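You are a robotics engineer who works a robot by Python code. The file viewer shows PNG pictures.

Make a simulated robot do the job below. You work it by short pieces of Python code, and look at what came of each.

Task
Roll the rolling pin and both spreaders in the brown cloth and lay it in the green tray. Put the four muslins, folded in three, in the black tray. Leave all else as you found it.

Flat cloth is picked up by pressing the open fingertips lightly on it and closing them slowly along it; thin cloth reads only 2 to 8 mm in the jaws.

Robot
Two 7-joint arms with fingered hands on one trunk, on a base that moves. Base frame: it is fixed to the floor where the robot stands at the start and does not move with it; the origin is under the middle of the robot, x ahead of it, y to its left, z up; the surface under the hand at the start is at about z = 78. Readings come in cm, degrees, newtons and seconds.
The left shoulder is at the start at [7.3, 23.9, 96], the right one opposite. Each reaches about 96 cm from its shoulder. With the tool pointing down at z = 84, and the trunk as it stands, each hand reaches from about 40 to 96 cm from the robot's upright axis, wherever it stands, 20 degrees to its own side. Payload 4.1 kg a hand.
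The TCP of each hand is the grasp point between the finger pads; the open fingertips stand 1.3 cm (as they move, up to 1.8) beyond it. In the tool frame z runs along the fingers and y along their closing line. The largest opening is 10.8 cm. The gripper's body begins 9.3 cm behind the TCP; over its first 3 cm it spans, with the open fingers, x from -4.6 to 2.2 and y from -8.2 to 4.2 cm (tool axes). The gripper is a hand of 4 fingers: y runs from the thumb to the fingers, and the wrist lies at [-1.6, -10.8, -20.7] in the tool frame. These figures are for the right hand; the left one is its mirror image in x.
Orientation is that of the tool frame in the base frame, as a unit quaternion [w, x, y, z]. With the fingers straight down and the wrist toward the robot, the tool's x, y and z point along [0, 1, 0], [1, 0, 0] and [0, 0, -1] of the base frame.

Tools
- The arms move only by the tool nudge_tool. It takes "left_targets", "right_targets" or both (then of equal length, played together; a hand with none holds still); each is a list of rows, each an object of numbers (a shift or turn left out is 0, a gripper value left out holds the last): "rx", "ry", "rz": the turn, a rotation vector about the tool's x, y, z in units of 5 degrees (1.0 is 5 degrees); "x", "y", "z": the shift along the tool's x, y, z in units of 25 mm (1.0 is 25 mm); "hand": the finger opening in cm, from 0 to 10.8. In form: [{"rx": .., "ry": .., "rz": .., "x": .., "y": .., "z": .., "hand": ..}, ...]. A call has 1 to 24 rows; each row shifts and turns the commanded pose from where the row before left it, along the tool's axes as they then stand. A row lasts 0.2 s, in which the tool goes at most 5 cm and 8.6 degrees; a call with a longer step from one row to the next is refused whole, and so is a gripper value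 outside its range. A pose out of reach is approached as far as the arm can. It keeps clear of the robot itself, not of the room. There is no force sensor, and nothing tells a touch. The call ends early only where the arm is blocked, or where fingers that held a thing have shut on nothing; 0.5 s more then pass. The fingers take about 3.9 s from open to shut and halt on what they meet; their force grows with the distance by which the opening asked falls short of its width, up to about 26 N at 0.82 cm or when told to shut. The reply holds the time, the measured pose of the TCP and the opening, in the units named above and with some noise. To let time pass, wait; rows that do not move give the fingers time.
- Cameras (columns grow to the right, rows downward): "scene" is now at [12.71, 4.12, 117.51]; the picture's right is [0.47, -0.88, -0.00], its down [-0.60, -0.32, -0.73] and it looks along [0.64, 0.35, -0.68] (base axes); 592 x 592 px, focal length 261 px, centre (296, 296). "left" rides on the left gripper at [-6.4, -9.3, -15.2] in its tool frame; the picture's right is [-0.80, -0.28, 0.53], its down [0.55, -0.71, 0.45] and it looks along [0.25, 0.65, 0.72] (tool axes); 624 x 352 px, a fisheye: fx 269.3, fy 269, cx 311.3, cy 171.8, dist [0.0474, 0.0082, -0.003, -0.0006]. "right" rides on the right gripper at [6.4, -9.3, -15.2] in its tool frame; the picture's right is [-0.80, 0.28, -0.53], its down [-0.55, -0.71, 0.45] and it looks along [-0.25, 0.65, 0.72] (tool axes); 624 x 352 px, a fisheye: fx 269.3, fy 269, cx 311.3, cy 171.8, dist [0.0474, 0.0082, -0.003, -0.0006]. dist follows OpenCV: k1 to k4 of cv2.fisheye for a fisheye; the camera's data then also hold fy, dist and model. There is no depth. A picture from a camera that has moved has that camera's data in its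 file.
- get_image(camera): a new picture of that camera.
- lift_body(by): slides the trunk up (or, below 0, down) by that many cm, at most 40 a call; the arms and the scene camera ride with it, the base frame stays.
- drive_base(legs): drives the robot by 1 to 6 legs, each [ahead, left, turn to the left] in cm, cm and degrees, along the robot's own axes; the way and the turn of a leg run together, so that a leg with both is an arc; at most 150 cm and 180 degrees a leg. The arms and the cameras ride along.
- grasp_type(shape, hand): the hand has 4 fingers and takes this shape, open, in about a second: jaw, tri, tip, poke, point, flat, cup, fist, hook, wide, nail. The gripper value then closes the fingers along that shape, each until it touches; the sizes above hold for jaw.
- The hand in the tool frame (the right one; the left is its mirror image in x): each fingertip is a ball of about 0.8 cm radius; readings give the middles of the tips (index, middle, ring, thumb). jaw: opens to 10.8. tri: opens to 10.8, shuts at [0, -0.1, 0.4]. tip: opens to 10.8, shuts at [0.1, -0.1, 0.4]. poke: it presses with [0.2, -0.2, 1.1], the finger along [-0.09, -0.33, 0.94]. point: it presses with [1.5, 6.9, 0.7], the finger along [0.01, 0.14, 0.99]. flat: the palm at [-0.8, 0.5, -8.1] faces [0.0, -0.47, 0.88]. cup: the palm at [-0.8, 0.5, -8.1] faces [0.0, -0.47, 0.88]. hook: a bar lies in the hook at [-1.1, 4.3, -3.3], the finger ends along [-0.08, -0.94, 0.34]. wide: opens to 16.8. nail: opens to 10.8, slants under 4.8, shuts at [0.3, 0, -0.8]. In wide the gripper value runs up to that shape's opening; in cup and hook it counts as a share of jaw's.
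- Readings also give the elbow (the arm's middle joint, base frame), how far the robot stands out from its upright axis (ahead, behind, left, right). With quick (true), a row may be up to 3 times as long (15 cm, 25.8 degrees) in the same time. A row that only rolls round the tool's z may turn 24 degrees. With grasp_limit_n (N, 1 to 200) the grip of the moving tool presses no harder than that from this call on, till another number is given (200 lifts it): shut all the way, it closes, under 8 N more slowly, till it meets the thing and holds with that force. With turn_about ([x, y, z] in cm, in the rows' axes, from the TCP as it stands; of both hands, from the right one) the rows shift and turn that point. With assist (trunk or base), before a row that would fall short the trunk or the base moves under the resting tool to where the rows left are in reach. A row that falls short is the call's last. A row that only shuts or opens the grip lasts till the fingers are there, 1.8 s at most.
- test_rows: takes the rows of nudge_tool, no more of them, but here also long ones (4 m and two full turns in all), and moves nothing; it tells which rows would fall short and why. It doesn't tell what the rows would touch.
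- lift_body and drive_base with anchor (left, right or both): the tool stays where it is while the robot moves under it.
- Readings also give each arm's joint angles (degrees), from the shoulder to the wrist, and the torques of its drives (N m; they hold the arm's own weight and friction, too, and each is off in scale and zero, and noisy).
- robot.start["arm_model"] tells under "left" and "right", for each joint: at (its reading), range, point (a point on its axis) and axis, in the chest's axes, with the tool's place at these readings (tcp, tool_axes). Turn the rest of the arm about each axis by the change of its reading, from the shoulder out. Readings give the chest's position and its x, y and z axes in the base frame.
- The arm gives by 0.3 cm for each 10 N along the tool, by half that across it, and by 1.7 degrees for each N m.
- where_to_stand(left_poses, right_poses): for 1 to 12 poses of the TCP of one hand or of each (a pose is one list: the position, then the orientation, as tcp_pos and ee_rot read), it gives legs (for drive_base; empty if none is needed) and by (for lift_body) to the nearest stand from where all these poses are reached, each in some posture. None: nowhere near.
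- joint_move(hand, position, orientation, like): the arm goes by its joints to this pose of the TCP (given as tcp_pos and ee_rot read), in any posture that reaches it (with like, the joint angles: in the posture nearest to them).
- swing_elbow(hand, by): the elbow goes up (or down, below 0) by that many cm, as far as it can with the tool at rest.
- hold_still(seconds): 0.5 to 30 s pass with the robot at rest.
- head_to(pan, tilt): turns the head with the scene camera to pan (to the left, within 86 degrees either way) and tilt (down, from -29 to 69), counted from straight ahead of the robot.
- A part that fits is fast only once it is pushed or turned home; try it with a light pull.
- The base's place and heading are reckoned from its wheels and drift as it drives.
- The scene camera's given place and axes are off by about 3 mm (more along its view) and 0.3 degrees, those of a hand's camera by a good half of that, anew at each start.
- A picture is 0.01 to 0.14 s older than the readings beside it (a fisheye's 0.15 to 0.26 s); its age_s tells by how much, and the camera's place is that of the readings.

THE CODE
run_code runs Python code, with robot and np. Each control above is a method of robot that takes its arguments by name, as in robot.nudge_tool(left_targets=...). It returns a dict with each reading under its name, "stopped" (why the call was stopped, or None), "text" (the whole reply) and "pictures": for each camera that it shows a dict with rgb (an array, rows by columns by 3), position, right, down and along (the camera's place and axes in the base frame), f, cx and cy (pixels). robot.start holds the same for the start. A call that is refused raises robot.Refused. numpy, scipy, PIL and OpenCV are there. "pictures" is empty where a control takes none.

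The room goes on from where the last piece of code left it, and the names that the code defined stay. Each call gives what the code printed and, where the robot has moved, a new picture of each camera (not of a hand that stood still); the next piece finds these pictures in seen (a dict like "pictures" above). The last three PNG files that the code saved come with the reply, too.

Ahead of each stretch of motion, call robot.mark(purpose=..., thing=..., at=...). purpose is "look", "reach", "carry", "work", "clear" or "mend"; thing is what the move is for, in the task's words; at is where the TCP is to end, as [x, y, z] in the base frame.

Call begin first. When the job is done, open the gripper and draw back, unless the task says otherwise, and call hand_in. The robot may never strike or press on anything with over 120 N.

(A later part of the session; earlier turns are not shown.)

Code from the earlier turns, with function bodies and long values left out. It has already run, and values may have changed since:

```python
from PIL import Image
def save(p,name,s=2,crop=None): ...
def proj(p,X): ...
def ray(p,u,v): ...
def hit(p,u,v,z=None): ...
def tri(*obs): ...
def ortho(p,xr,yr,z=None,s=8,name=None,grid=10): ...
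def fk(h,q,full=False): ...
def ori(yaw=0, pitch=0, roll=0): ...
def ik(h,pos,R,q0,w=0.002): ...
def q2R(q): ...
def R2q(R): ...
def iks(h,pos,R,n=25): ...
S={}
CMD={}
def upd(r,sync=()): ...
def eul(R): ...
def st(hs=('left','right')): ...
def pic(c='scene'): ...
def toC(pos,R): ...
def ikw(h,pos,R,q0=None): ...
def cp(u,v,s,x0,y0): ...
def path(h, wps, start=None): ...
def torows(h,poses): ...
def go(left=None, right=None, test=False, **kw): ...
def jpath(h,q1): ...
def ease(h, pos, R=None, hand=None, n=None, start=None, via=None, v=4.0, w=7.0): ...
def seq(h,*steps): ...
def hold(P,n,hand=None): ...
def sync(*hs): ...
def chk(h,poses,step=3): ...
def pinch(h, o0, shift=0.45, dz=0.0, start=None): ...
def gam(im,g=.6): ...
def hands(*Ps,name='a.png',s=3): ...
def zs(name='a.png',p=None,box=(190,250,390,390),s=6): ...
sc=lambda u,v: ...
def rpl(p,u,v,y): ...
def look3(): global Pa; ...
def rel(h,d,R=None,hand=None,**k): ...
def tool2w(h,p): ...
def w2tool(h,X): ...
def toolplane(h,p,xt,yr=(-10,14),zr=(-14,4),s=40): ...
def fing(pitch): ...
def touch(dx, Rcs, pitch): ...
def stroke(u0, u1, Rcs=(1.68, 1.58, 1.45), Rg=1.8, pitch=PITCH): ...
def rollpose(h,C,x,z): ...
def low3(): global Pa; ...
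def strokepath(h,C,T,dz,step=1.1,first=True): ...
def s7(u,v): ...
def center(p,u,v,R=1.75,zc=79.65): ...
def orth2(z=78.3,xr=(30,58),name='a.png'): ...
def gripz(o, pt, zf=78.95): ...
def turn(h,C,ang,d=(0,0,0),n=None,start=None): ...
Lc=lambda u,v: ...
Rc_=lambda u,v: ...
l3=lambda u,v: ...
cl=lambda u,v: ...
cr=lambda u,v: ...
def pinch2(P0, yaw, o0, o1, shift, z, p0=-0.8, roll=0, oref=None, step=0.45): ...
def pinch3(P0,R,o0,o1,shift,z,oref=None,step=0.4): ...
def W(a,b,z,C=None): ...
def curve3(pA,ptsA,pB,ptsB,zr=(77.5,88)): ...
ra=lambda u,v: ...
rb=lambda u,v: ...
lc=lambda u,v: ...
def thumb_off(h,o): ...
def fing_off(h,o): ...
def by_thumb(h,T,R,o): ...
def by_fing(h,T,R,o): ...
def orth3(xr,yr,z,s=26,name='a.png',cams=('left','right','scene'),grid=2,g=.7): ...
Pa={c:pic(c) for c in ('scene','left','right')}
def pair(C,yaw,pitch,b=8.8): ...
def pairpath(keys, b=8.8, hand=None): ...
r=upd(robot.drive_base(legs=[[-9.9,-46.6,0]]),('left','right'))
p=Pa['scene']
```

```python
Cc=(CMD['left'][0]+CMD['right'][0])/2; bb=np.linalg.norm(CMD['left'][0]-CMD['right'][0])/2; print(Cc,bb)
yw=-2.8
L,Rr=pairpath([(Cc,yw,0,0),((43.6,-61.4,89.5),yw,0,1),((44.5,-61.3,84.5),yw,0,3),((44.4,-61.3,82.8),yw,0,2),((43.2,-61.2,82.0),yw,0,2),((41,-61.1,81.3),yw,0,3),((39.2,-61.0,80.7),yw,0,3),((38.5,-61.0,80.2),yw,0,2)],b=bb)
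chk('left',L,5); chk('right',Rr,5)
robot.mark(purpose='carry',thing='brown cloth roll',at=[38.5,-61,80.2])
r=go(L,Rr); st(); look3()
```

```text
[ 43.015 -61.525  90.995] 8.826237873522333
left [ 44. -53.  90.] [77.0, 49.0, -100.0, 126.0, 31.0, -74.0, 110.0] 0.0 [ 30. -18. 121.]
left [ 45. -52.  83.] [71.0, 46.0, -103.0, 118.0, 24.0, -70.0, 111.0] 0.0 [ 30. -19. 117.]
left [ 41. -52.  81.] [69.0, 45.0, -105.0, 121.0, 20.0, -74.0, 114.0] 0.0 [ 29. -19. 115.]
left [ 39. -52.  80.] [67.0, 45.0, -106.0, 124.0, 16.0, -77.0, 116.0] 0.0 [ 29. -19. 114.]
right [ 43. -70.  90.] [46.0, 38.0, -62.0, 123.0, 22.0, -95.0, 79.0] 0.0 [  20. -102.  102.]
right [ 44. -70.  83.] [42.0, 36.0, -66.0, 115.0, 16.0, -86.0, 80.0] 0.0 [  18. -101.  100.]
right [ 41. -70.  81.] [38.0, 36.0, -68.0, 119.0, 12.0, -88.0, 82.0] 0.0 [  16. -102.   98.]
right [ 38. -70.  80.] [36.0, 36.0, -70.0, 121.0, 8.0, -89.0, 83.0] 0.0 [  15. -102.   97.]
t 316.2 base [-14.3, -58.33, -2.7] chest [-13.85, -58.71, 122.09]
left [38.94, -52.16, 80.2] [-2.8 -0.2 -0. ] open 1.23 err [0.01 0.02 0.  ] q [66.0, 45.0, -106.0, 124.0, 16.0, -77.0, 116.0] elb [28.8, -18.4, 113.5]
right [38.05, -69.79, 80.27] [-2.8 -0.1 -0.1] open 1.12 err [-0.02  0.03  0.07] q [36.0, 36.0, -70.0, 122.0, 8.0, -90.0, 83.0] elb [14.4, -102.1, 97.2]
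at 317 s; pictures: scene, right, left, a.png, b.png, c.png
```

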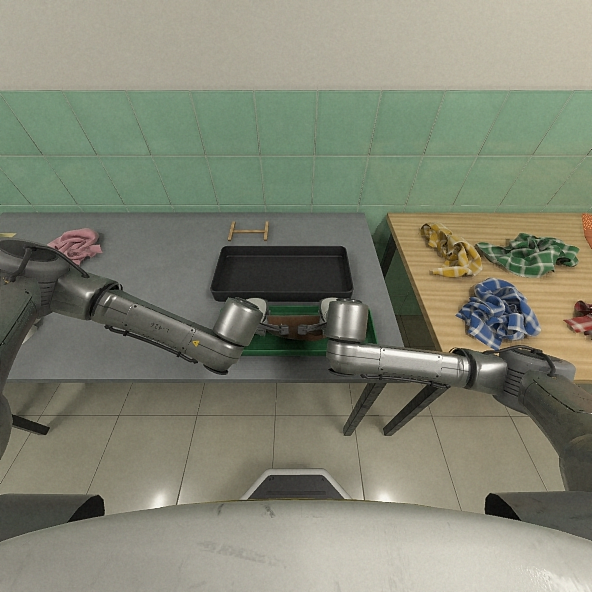

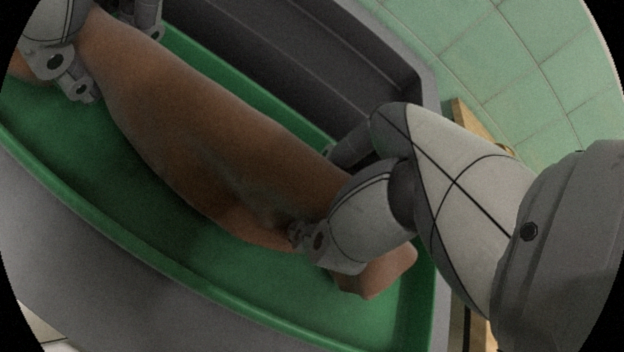

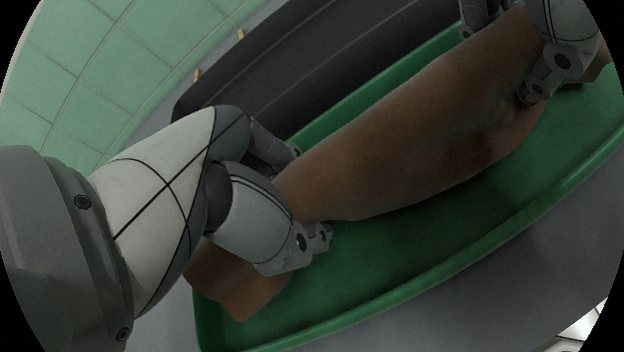

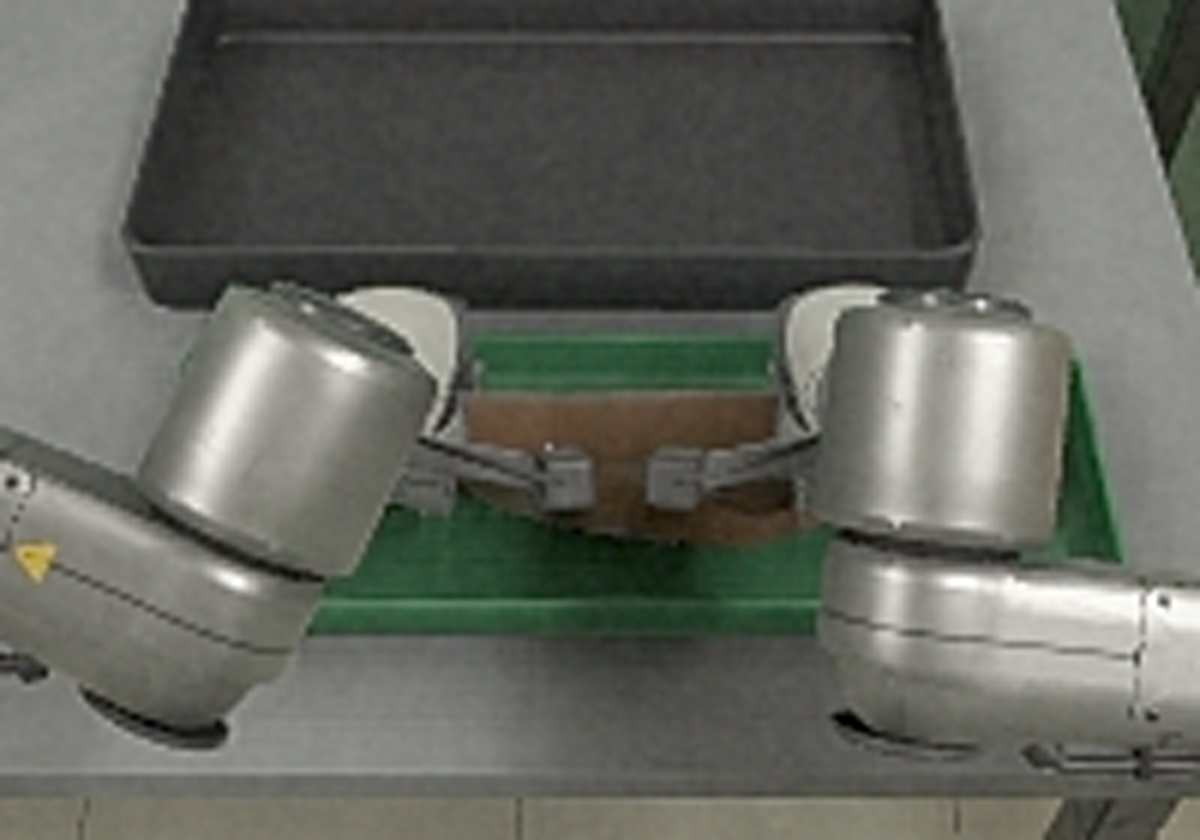

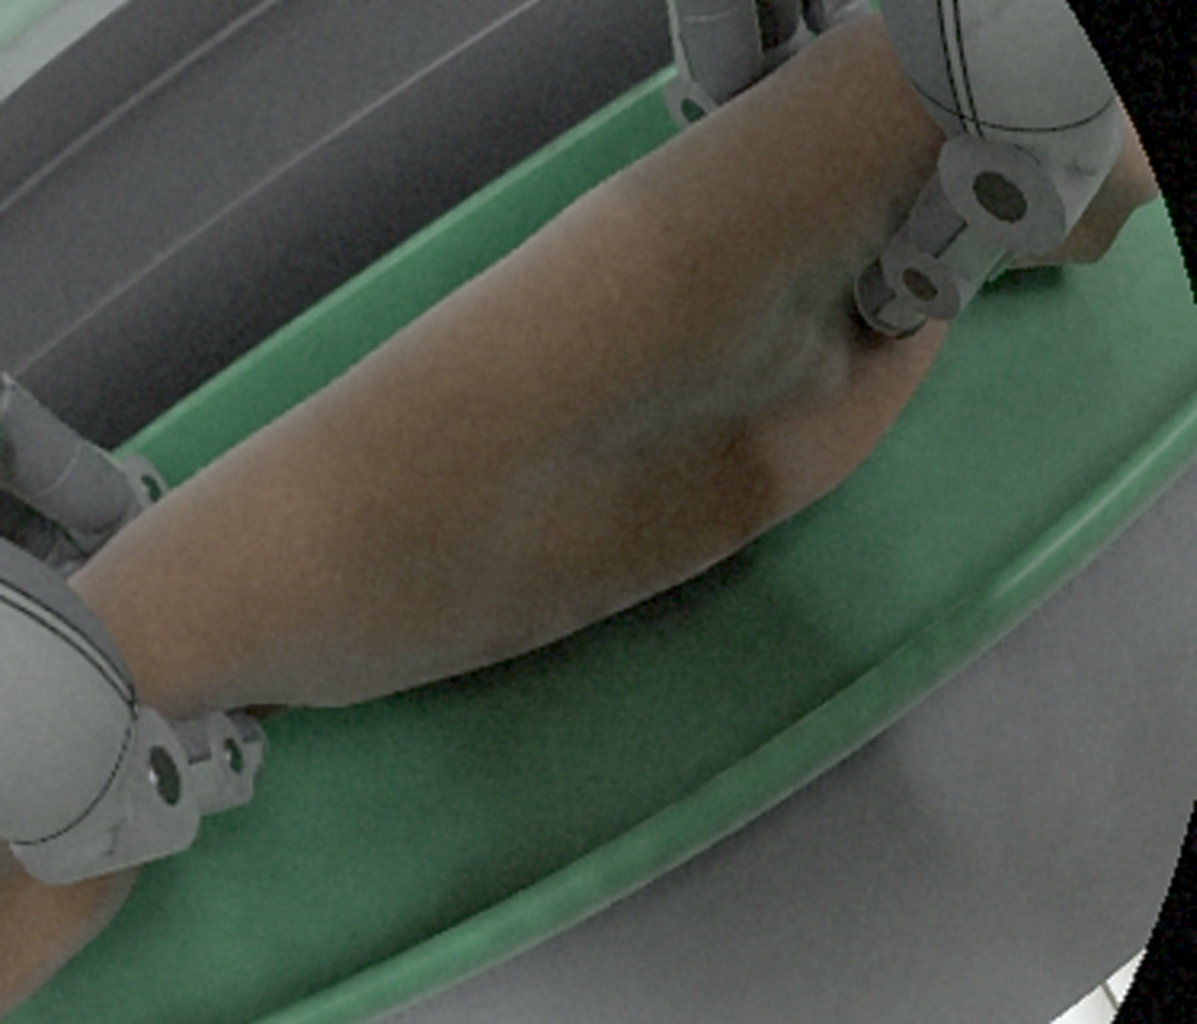

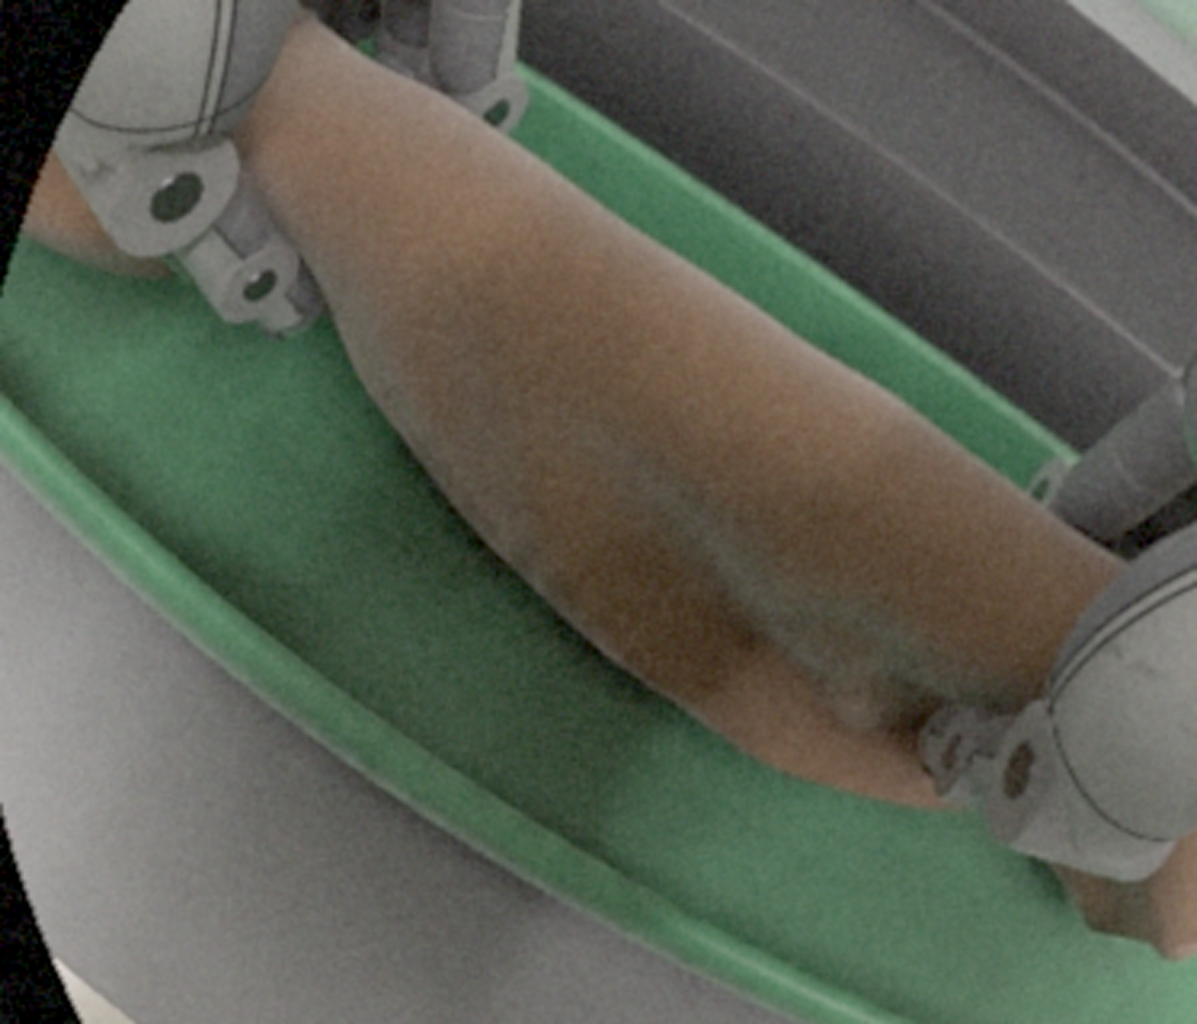

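```python
robot.mark(purpose='clear',thing='brown cloth roll',at=[39,-61,90])
Cc=np.array([38.5,-61,80.2]); L=[];Rr=[]
ops=[1.7,2.2,2.7,3.2,3.7,4.2,4.8,5.4,6.0,6.6,7.2,7.2]
for i,o in enumerate(ops):
    s=(i+1)/len(ops)
    l,r_=pair(Cc+[0.3*s,0,0.3*s],yw,0,bb); L.append((*l,o)); Rr.append((*r_,o))
r=go(L,Rr); st(); look3()
```

```text
t 322.1 base [-14.3, -58.33, -2.7] chest [-13.84, -58.71, 122.08]
left [39.15, -52.16, 80.56] [-3.  -0.2 -0. ] open 7.33 err [-0.08  0.02  0.06] q [67.0, 45.0, -105.0, 124.0, 17.0, -77.0, 115.0] elb [28.8, -18.4, 113.8]
right [38.29, -69.85, 80.46] [-2.6 -0.1 -0.2] open 7.35 err [-0.08 -0.03 -0.04] q [36.0, 36.0, -70.0, 121.0, 9.0, -90.0, 82.0] elb [14.5, -102.1, 97.4]
at 322 s; pictures: scene, right, left, a.png, b.png, c.png
```

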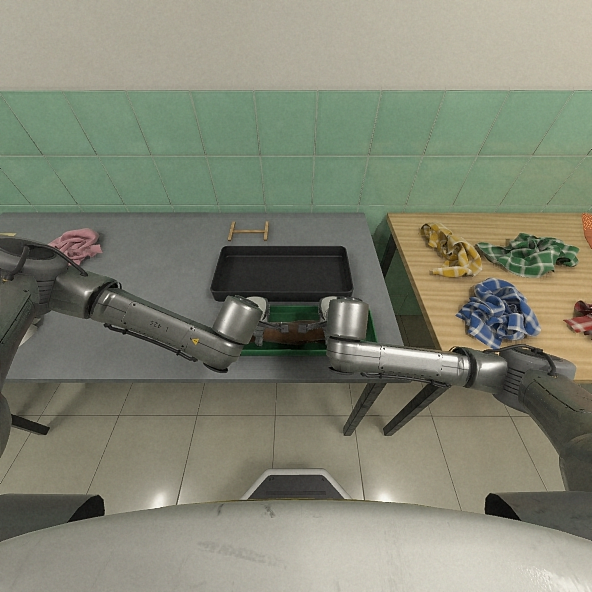

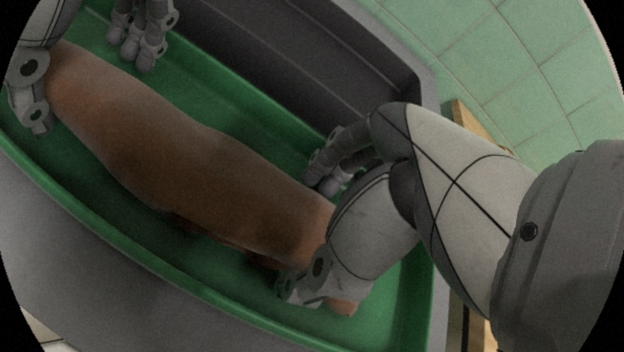

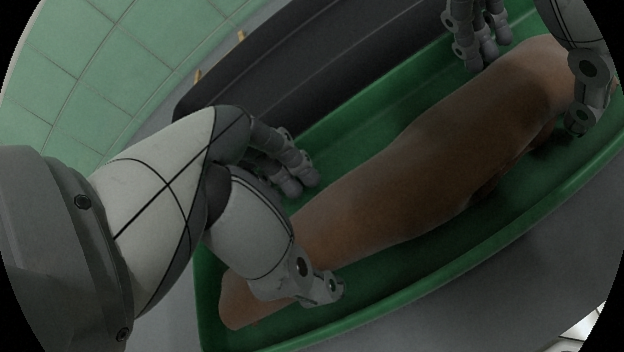

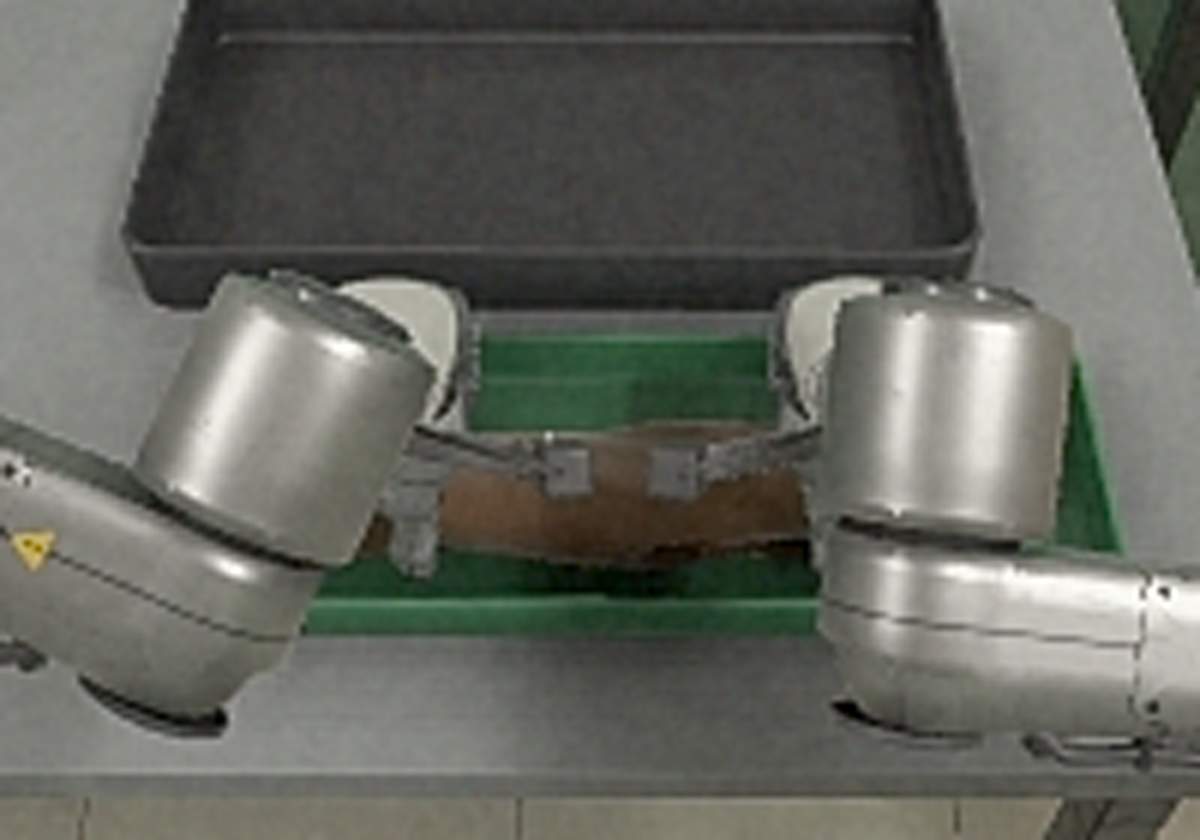

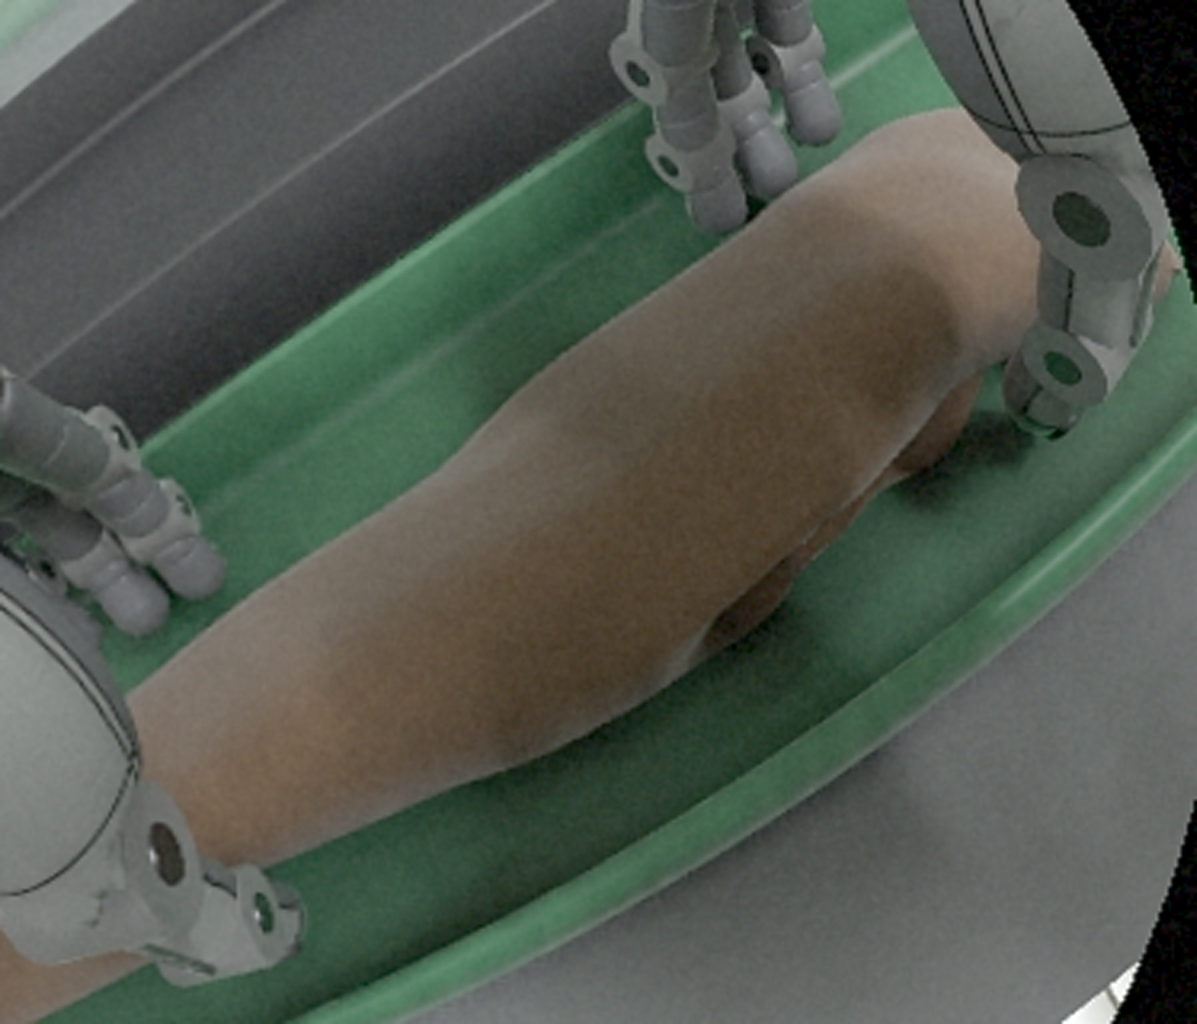

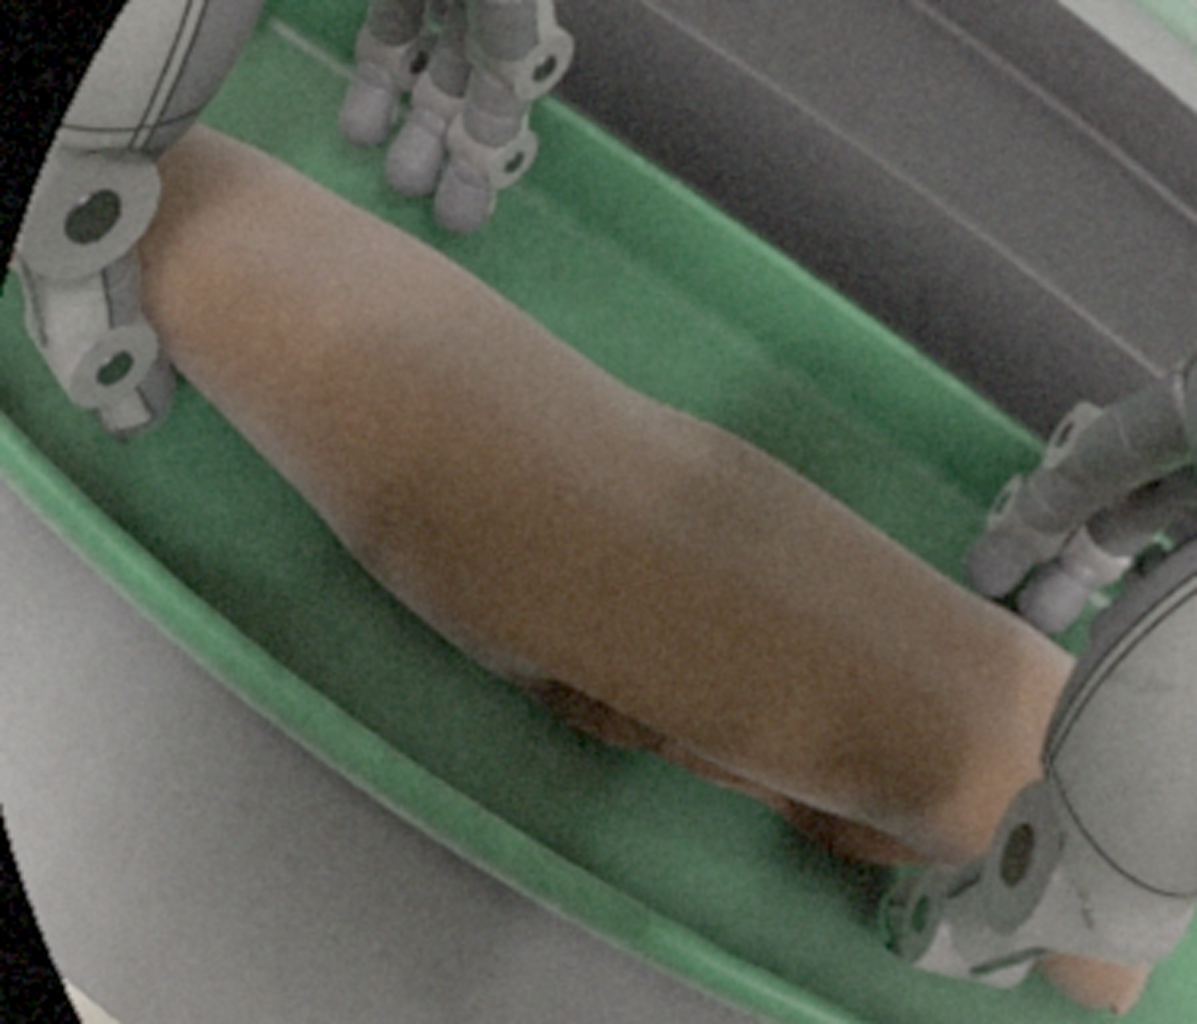

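```python
robot.mark(purpose='clear',thing='brown cloth roll',at=[43,-61,97])
L=seq('left',rel('left',(-0.3,0,4.5),n=4),dict(pos=np.array([44,-42,98.]),R=ori(-2.8,0,0),hand=5,n=7))
Rr=seq('right',rel('right',(-0.2,0,4.5),n=4),dict(pos=np.array([42.5,-77,98.]),R=ori(-2.8,0,0),hand=5,n=7))
chk('left',L,4); chk('right',Rr,4)
r=go(L,Rr); st(); look3()
```

```text
left [ 39. -52.  84.] [70.0, 47.0, -104.0, 128.0, 21.0, -79.0, 115.0] 0.0 [ 29. -18. 116.]
left [ 41. -48.  90.] [75.0, 57.0, -101.0, 133.0, 27.0, -75.0, 110.0] 0.0 [ 27. -14. 122.]
left [ 44. -42.  98.] [82.0, 70.0, -98.0, 135.0, 38.0, -67.0, 100.0] 0.0 [ 23.  -9. 129.]
right [ 38. -70.  84.] [38.0, 37.0, -67.0, 125.0, 12.0, -94.0, 82.0] 0.0 [  16. -102.   98.]
right [ 40. -73.  90.] [42.0, 42.0, -60.0, 130.0, 21.0, -97.0, 79.0] 0.0 [  17. -105.  102.]
right [ 42. -77.  98.] [47.0, 48.0, -51.0, 132.0, 34.0, -98.0, 75.0] 0.0 [  18. -107.  107.]
t 324.9 base [-14.3, -58.34, -2.7] chest [-13.82, -58.7, 122.05]
left [43.94, -41.99, 98.08] [-3.  -0.1 -0.1] open 4.98 err [-0.06  0.01  0.08] q [83.0, 70.0, -98.0, 136.0, 38.0, -67.0, 100.0] elb [22.7, -8.7, 129.0]
right [42.44, -77.07, 98.02] [-2.6 -0.1 -0.2] open 4.88 err [-0.06 -0.07  0.02] q [47.0, 48.0, -51.0, 133.0, 34.0, -98.0, 76.0] elb [18.2, -107.5, 107.4]
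at 325 s; pictures: scene, right, left, a.png, b.png, c.png
```

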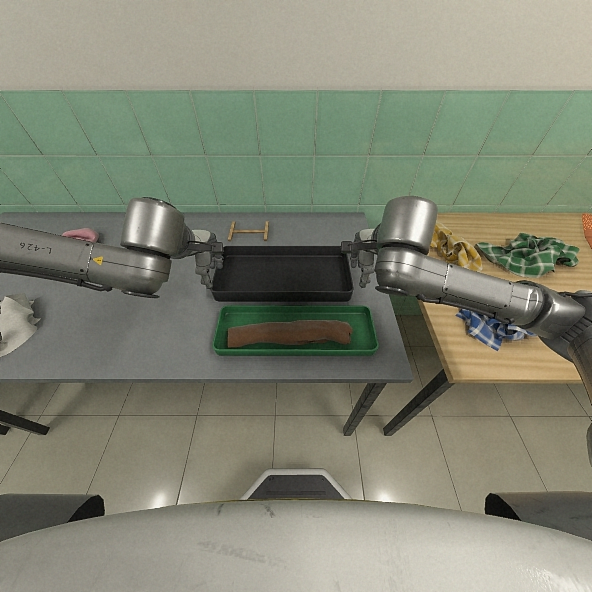

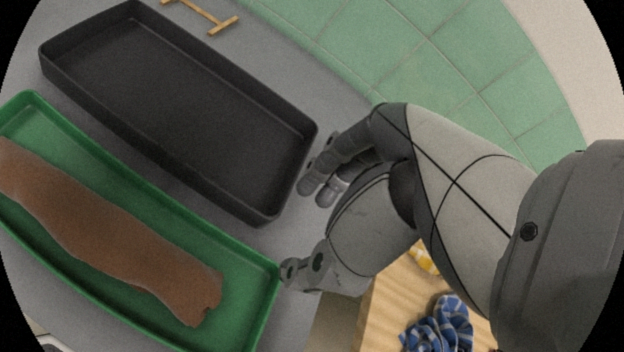

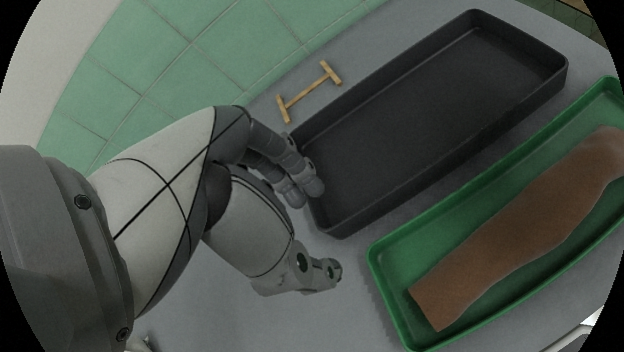

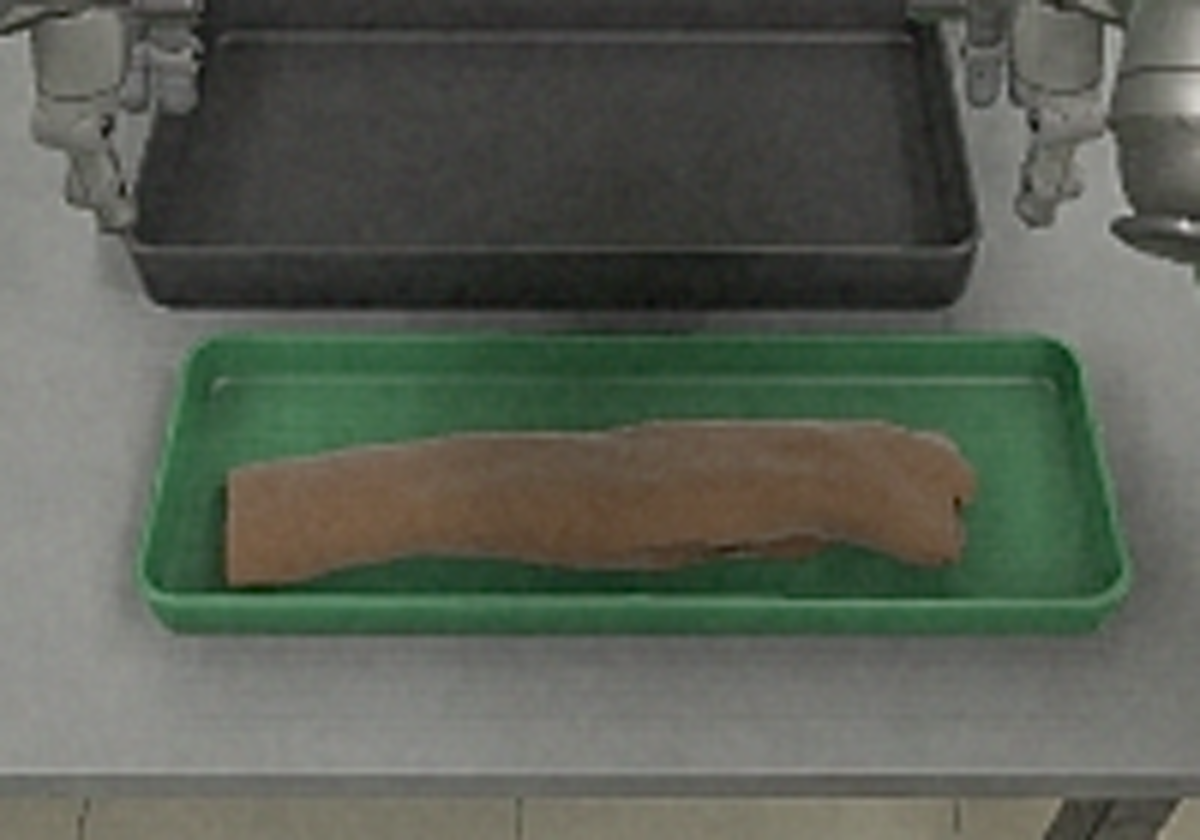

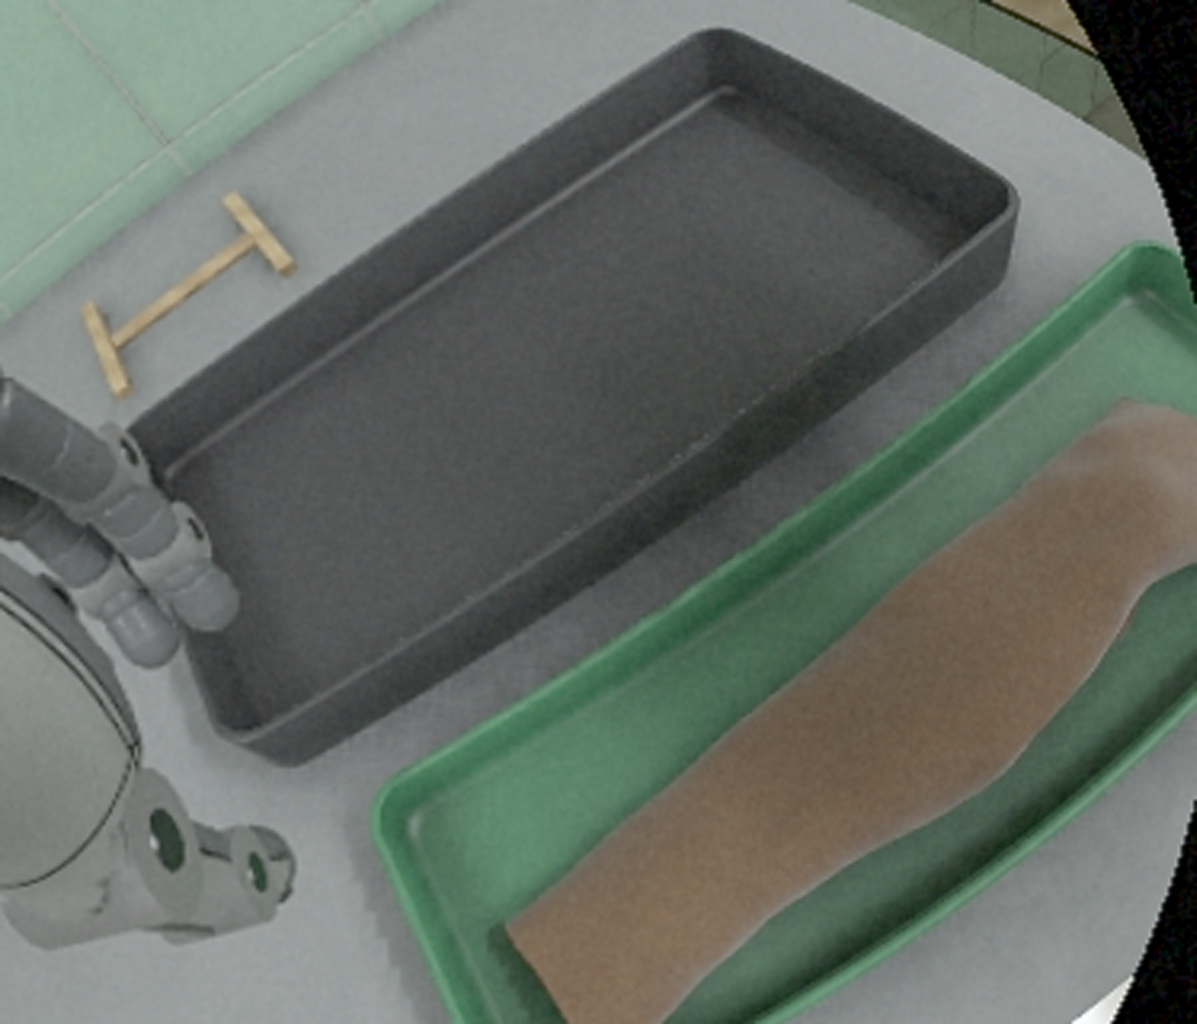

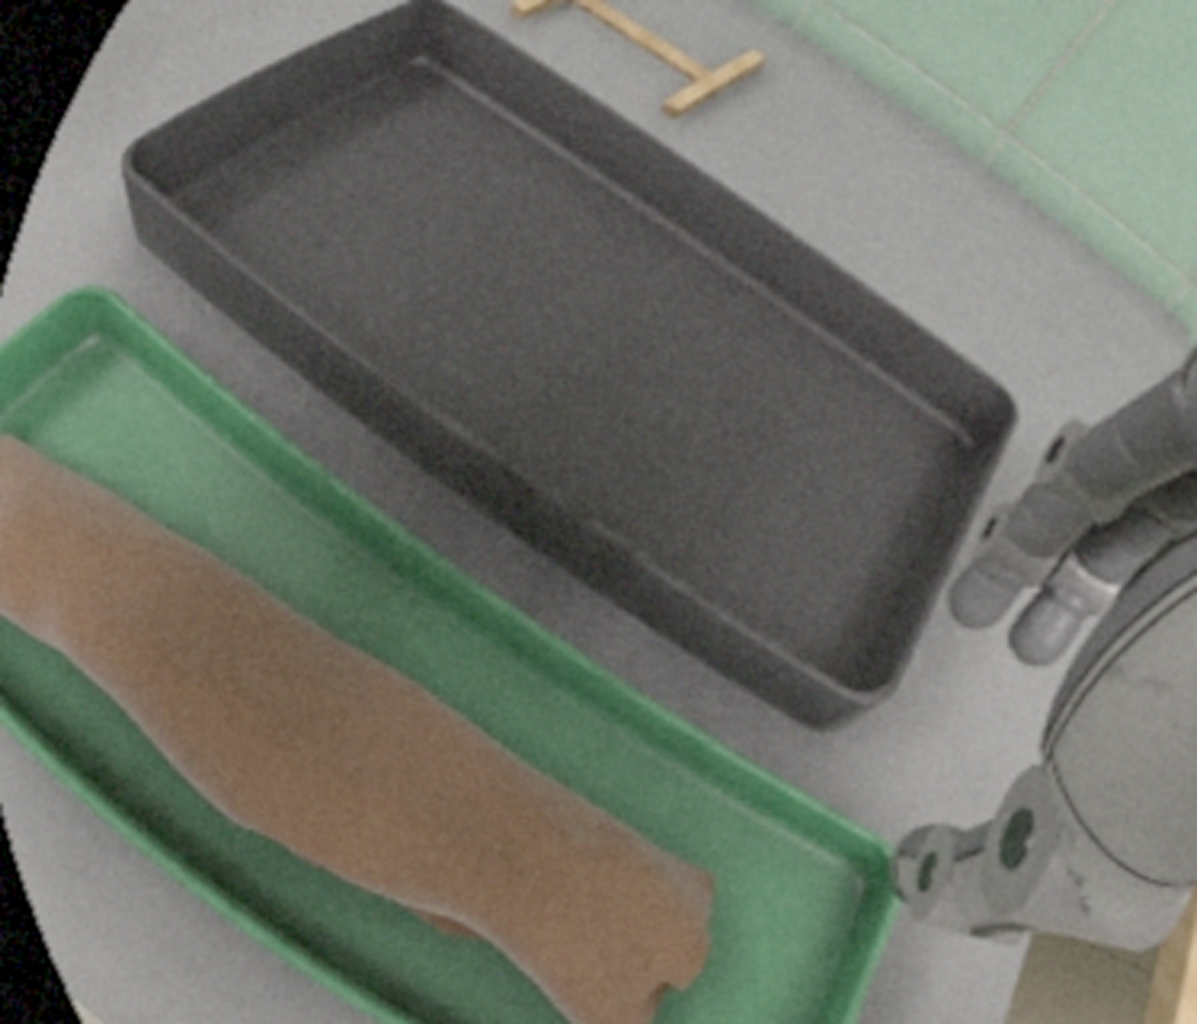

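```python
Ptray=dict(Pa)
L_,R_,S_=Pa['left'],Pa['right'],Pa['scene']
# rim corners / floor corners in the hand cameras
for nm,l,r_ in [('floor far right',(727,90),(968,442)),('floor far left',(170,472),(422,62))]:
    print(nm,tri((L_,*cl(*l)),(R_,*cr(*r_))))
ims=[]
for z in (83,):
    Image.fromarray(gam(np.hstack([ortho(Pa[c],(46,80),(-86,-32),z=z,s=11,grid=2) for c in ('left','right')]),.6)).save('a.png')
Image.fromarray(gam(np.hstack([ortho(Pa['scene'],(46,80),(-86,-32),z=z,s=11,grid=2) for z in (83,78.4)]),.6)).save('b.png')
am=robot.start['arm_model']; print([ (j['range']) for j in am['left']['joints']] if 'joints' in am['left'] else am['left'])
print(robot.start['text'][:1500])
```

```text
floor far right (array([ 69.78, -79.58,  79.25]), [0.19, 0.19])
floor far left (array([ 72.24, -38.3 ,  78.98]), [0.21, 0.21])
{'at': [7.58, 85.59, 28.84, 128.73, 85.35, -92.27, 38.39], 'range': [[-66.0, 170.0], [-23.0, 147.0], [-147.0, 147.0], [2.0, 144.0], [-164.0, 164.0], [-115.0, 115.0], [-172.0, 172.0]], 'point': [[6.67, 16.41, 0.08], [6.96, 23.76, 0.11], [7.52, 35.2, -0.71], [11.37, 61.91, -0.78], [19.41, 57.81, 5.55], [36.08, 48.98, 19.36], [39.41, 48.98, 14.99]], 'axis': [[0.001, -0.9548, -0.2971], [0.9908, -0.0392, 0.1294], [-0.0488, -0.9962, 0.0719], [0.5884, -0.0869, -0.8039], [-0.599, 0.6209, -0.5056], [-0.4936, -0.7835, -0.3774], [-0.6063, -0.0011, 0.7953]], 'slides': [False, False, False, False, False, False, False], 'tcp': [47.01, 47.39, -1.28], 'tool_axes': [[-0.0004, 1.0, 0.0011], [1.0, 0.0004, 0.0056], [0.0056, 0.0011, -1.0]]}
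clock: 0.0
left_tcp_pos: [47.67, 47.7, 94.13]
left_ee_rot: [0.0, 0.707, 0.707, -0.001]
left_opening: 10.75
left_shape: jaw
left_fingertips: [[-0.93, 6.03, 0.4], [1.02, 6.13, 0.38], [2.76, 6.21, 0.05], [0.77, -6.09, 0.29]]
left_joint angles: [7.6, 85.6, 28.8, 128.7, 85.4, -92.3, 38.4]
left_joint torques: [7.52, 17.7, 6.58, -1.23, -1.19, 0.75, 0.11]
left_elbow: [11.7, 62.1, 95.0]
right_tcp_pos: [63.41, -2.26, 101.39]
right_ee_rot: [0.0, 0.707, 0.708, -0.001]
right_opening: 10.79
right_shape: jaw
right_fingertips: [[0.89, 6.09, 0.41], [-0.98, 6.12, 0.41], [-2.8, 6.17, 0.02], [-0.69, -6.11, 0.22]]
right_joint angles: [109.7, 46.6, -69.2, 84.5, -98.9, 88.6, -118.1]
right_joint torques: [19.7, 5.43, 7.22, -4.93, 0.2, -0.11, -0.05]
right_elbow: [41.4, -34.8, 115.7]
trunk travel left (down, up): [-46.6, 47.4]
robot x, y, heading: [0.02, 0.06, -0.2]
stands out: [72.0, 29.0, 70.0, 42.0]
chest position: [0.33, 0.16, 95.92]
chest axes: [[1.0, 0.0, -0.0034], [0.0, 1.0, -0.0017], [0.0034, 0.0017, 1.0]]
head pan, tilt: [28.2, 42.8]
at 325 s; pictures: a.png, b.png
```

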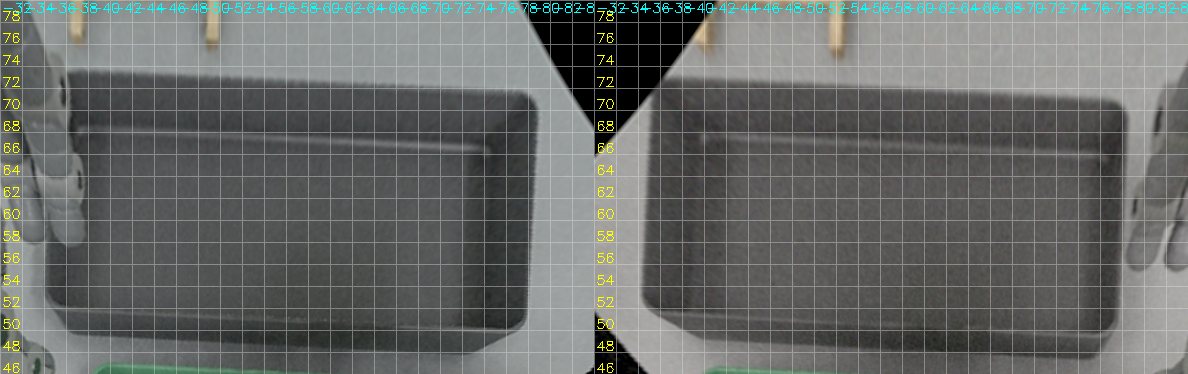

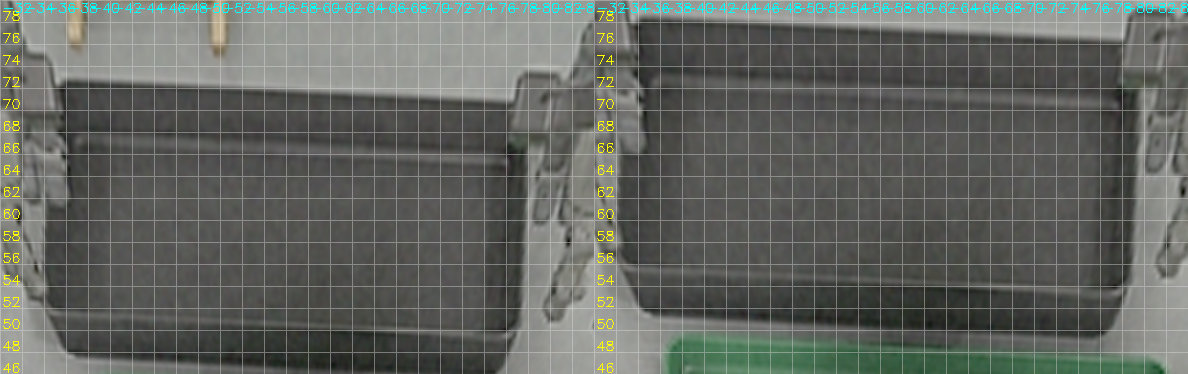

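```python
TRAY=np.array([61.2,-58.4]); TY=-2.6
def drive_to(x,y,hd=None,**k):
    bx,by,bh=S['robot x, y, heading']; a=np.radians(bh); d=np.array([x-bx,y-by]); t=0 if hd is None else hd-bh
    if abs(t)<0.5:
        leg=[d@[np.cos(a),np.sin(a)],d@[-np.sin(a),np.cos(a)],t]
    else:
        m=a+np.radians(t)/2; f=np.radians(t)/2/np.sin(np.radians(t)/2)
        leg=[f*d@[np.cos(m),np.sin(m)],f*d@[-np.sin(m),np.cos(m)],t]
    leg=[float(round(v,2)) for v in leg]
    r=upd(robot.drive_base(legs=[leg],**k),('left','right')); print(leg,r['stopped']); return r
robot.mark(purpose='reach',thing='muslins',at=[54,20,98])
drive_to(-4,20); st()
Pa={c:pic(c) for c in ('scene','left','right')}
zs('a.png',Pa['scene'],(100,210,400,420),4.5)
save(gam(Pa['left']['rgb']),'b.png',3.2,(250,0,624,352)); save(gam(Pa['right']['rgb']),'c.png',3.2,(0,0,374,352))
```

```text
[6.6, 78.74, 0.0] None
t 329.3 base [-3.93, 20.19, -3.1] chest [-3.26, 19.79, 122.05]
left [54.44, 36.74, 98.07] [-2.8 -0.2 -0. ] open 4.98 err [0. 0. 0.] q [83.0, 70.0, -98.0, 136.0, 38.0, -67.0, 100.0] elb [33.1, 70.0, 128.9]
right [53.09, 1.68, 98.01] [-2.4 -0.1 -0.2] open 4.88 err [0. 0. 0.] q [47.0, 48.0, -51.0, 133.0, 34.0, -98.0, 76.0] elb [29.0, -28.8, 107.4]
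at 329 s; pictures: scene, right, left, a.png, b.png, c.png
```

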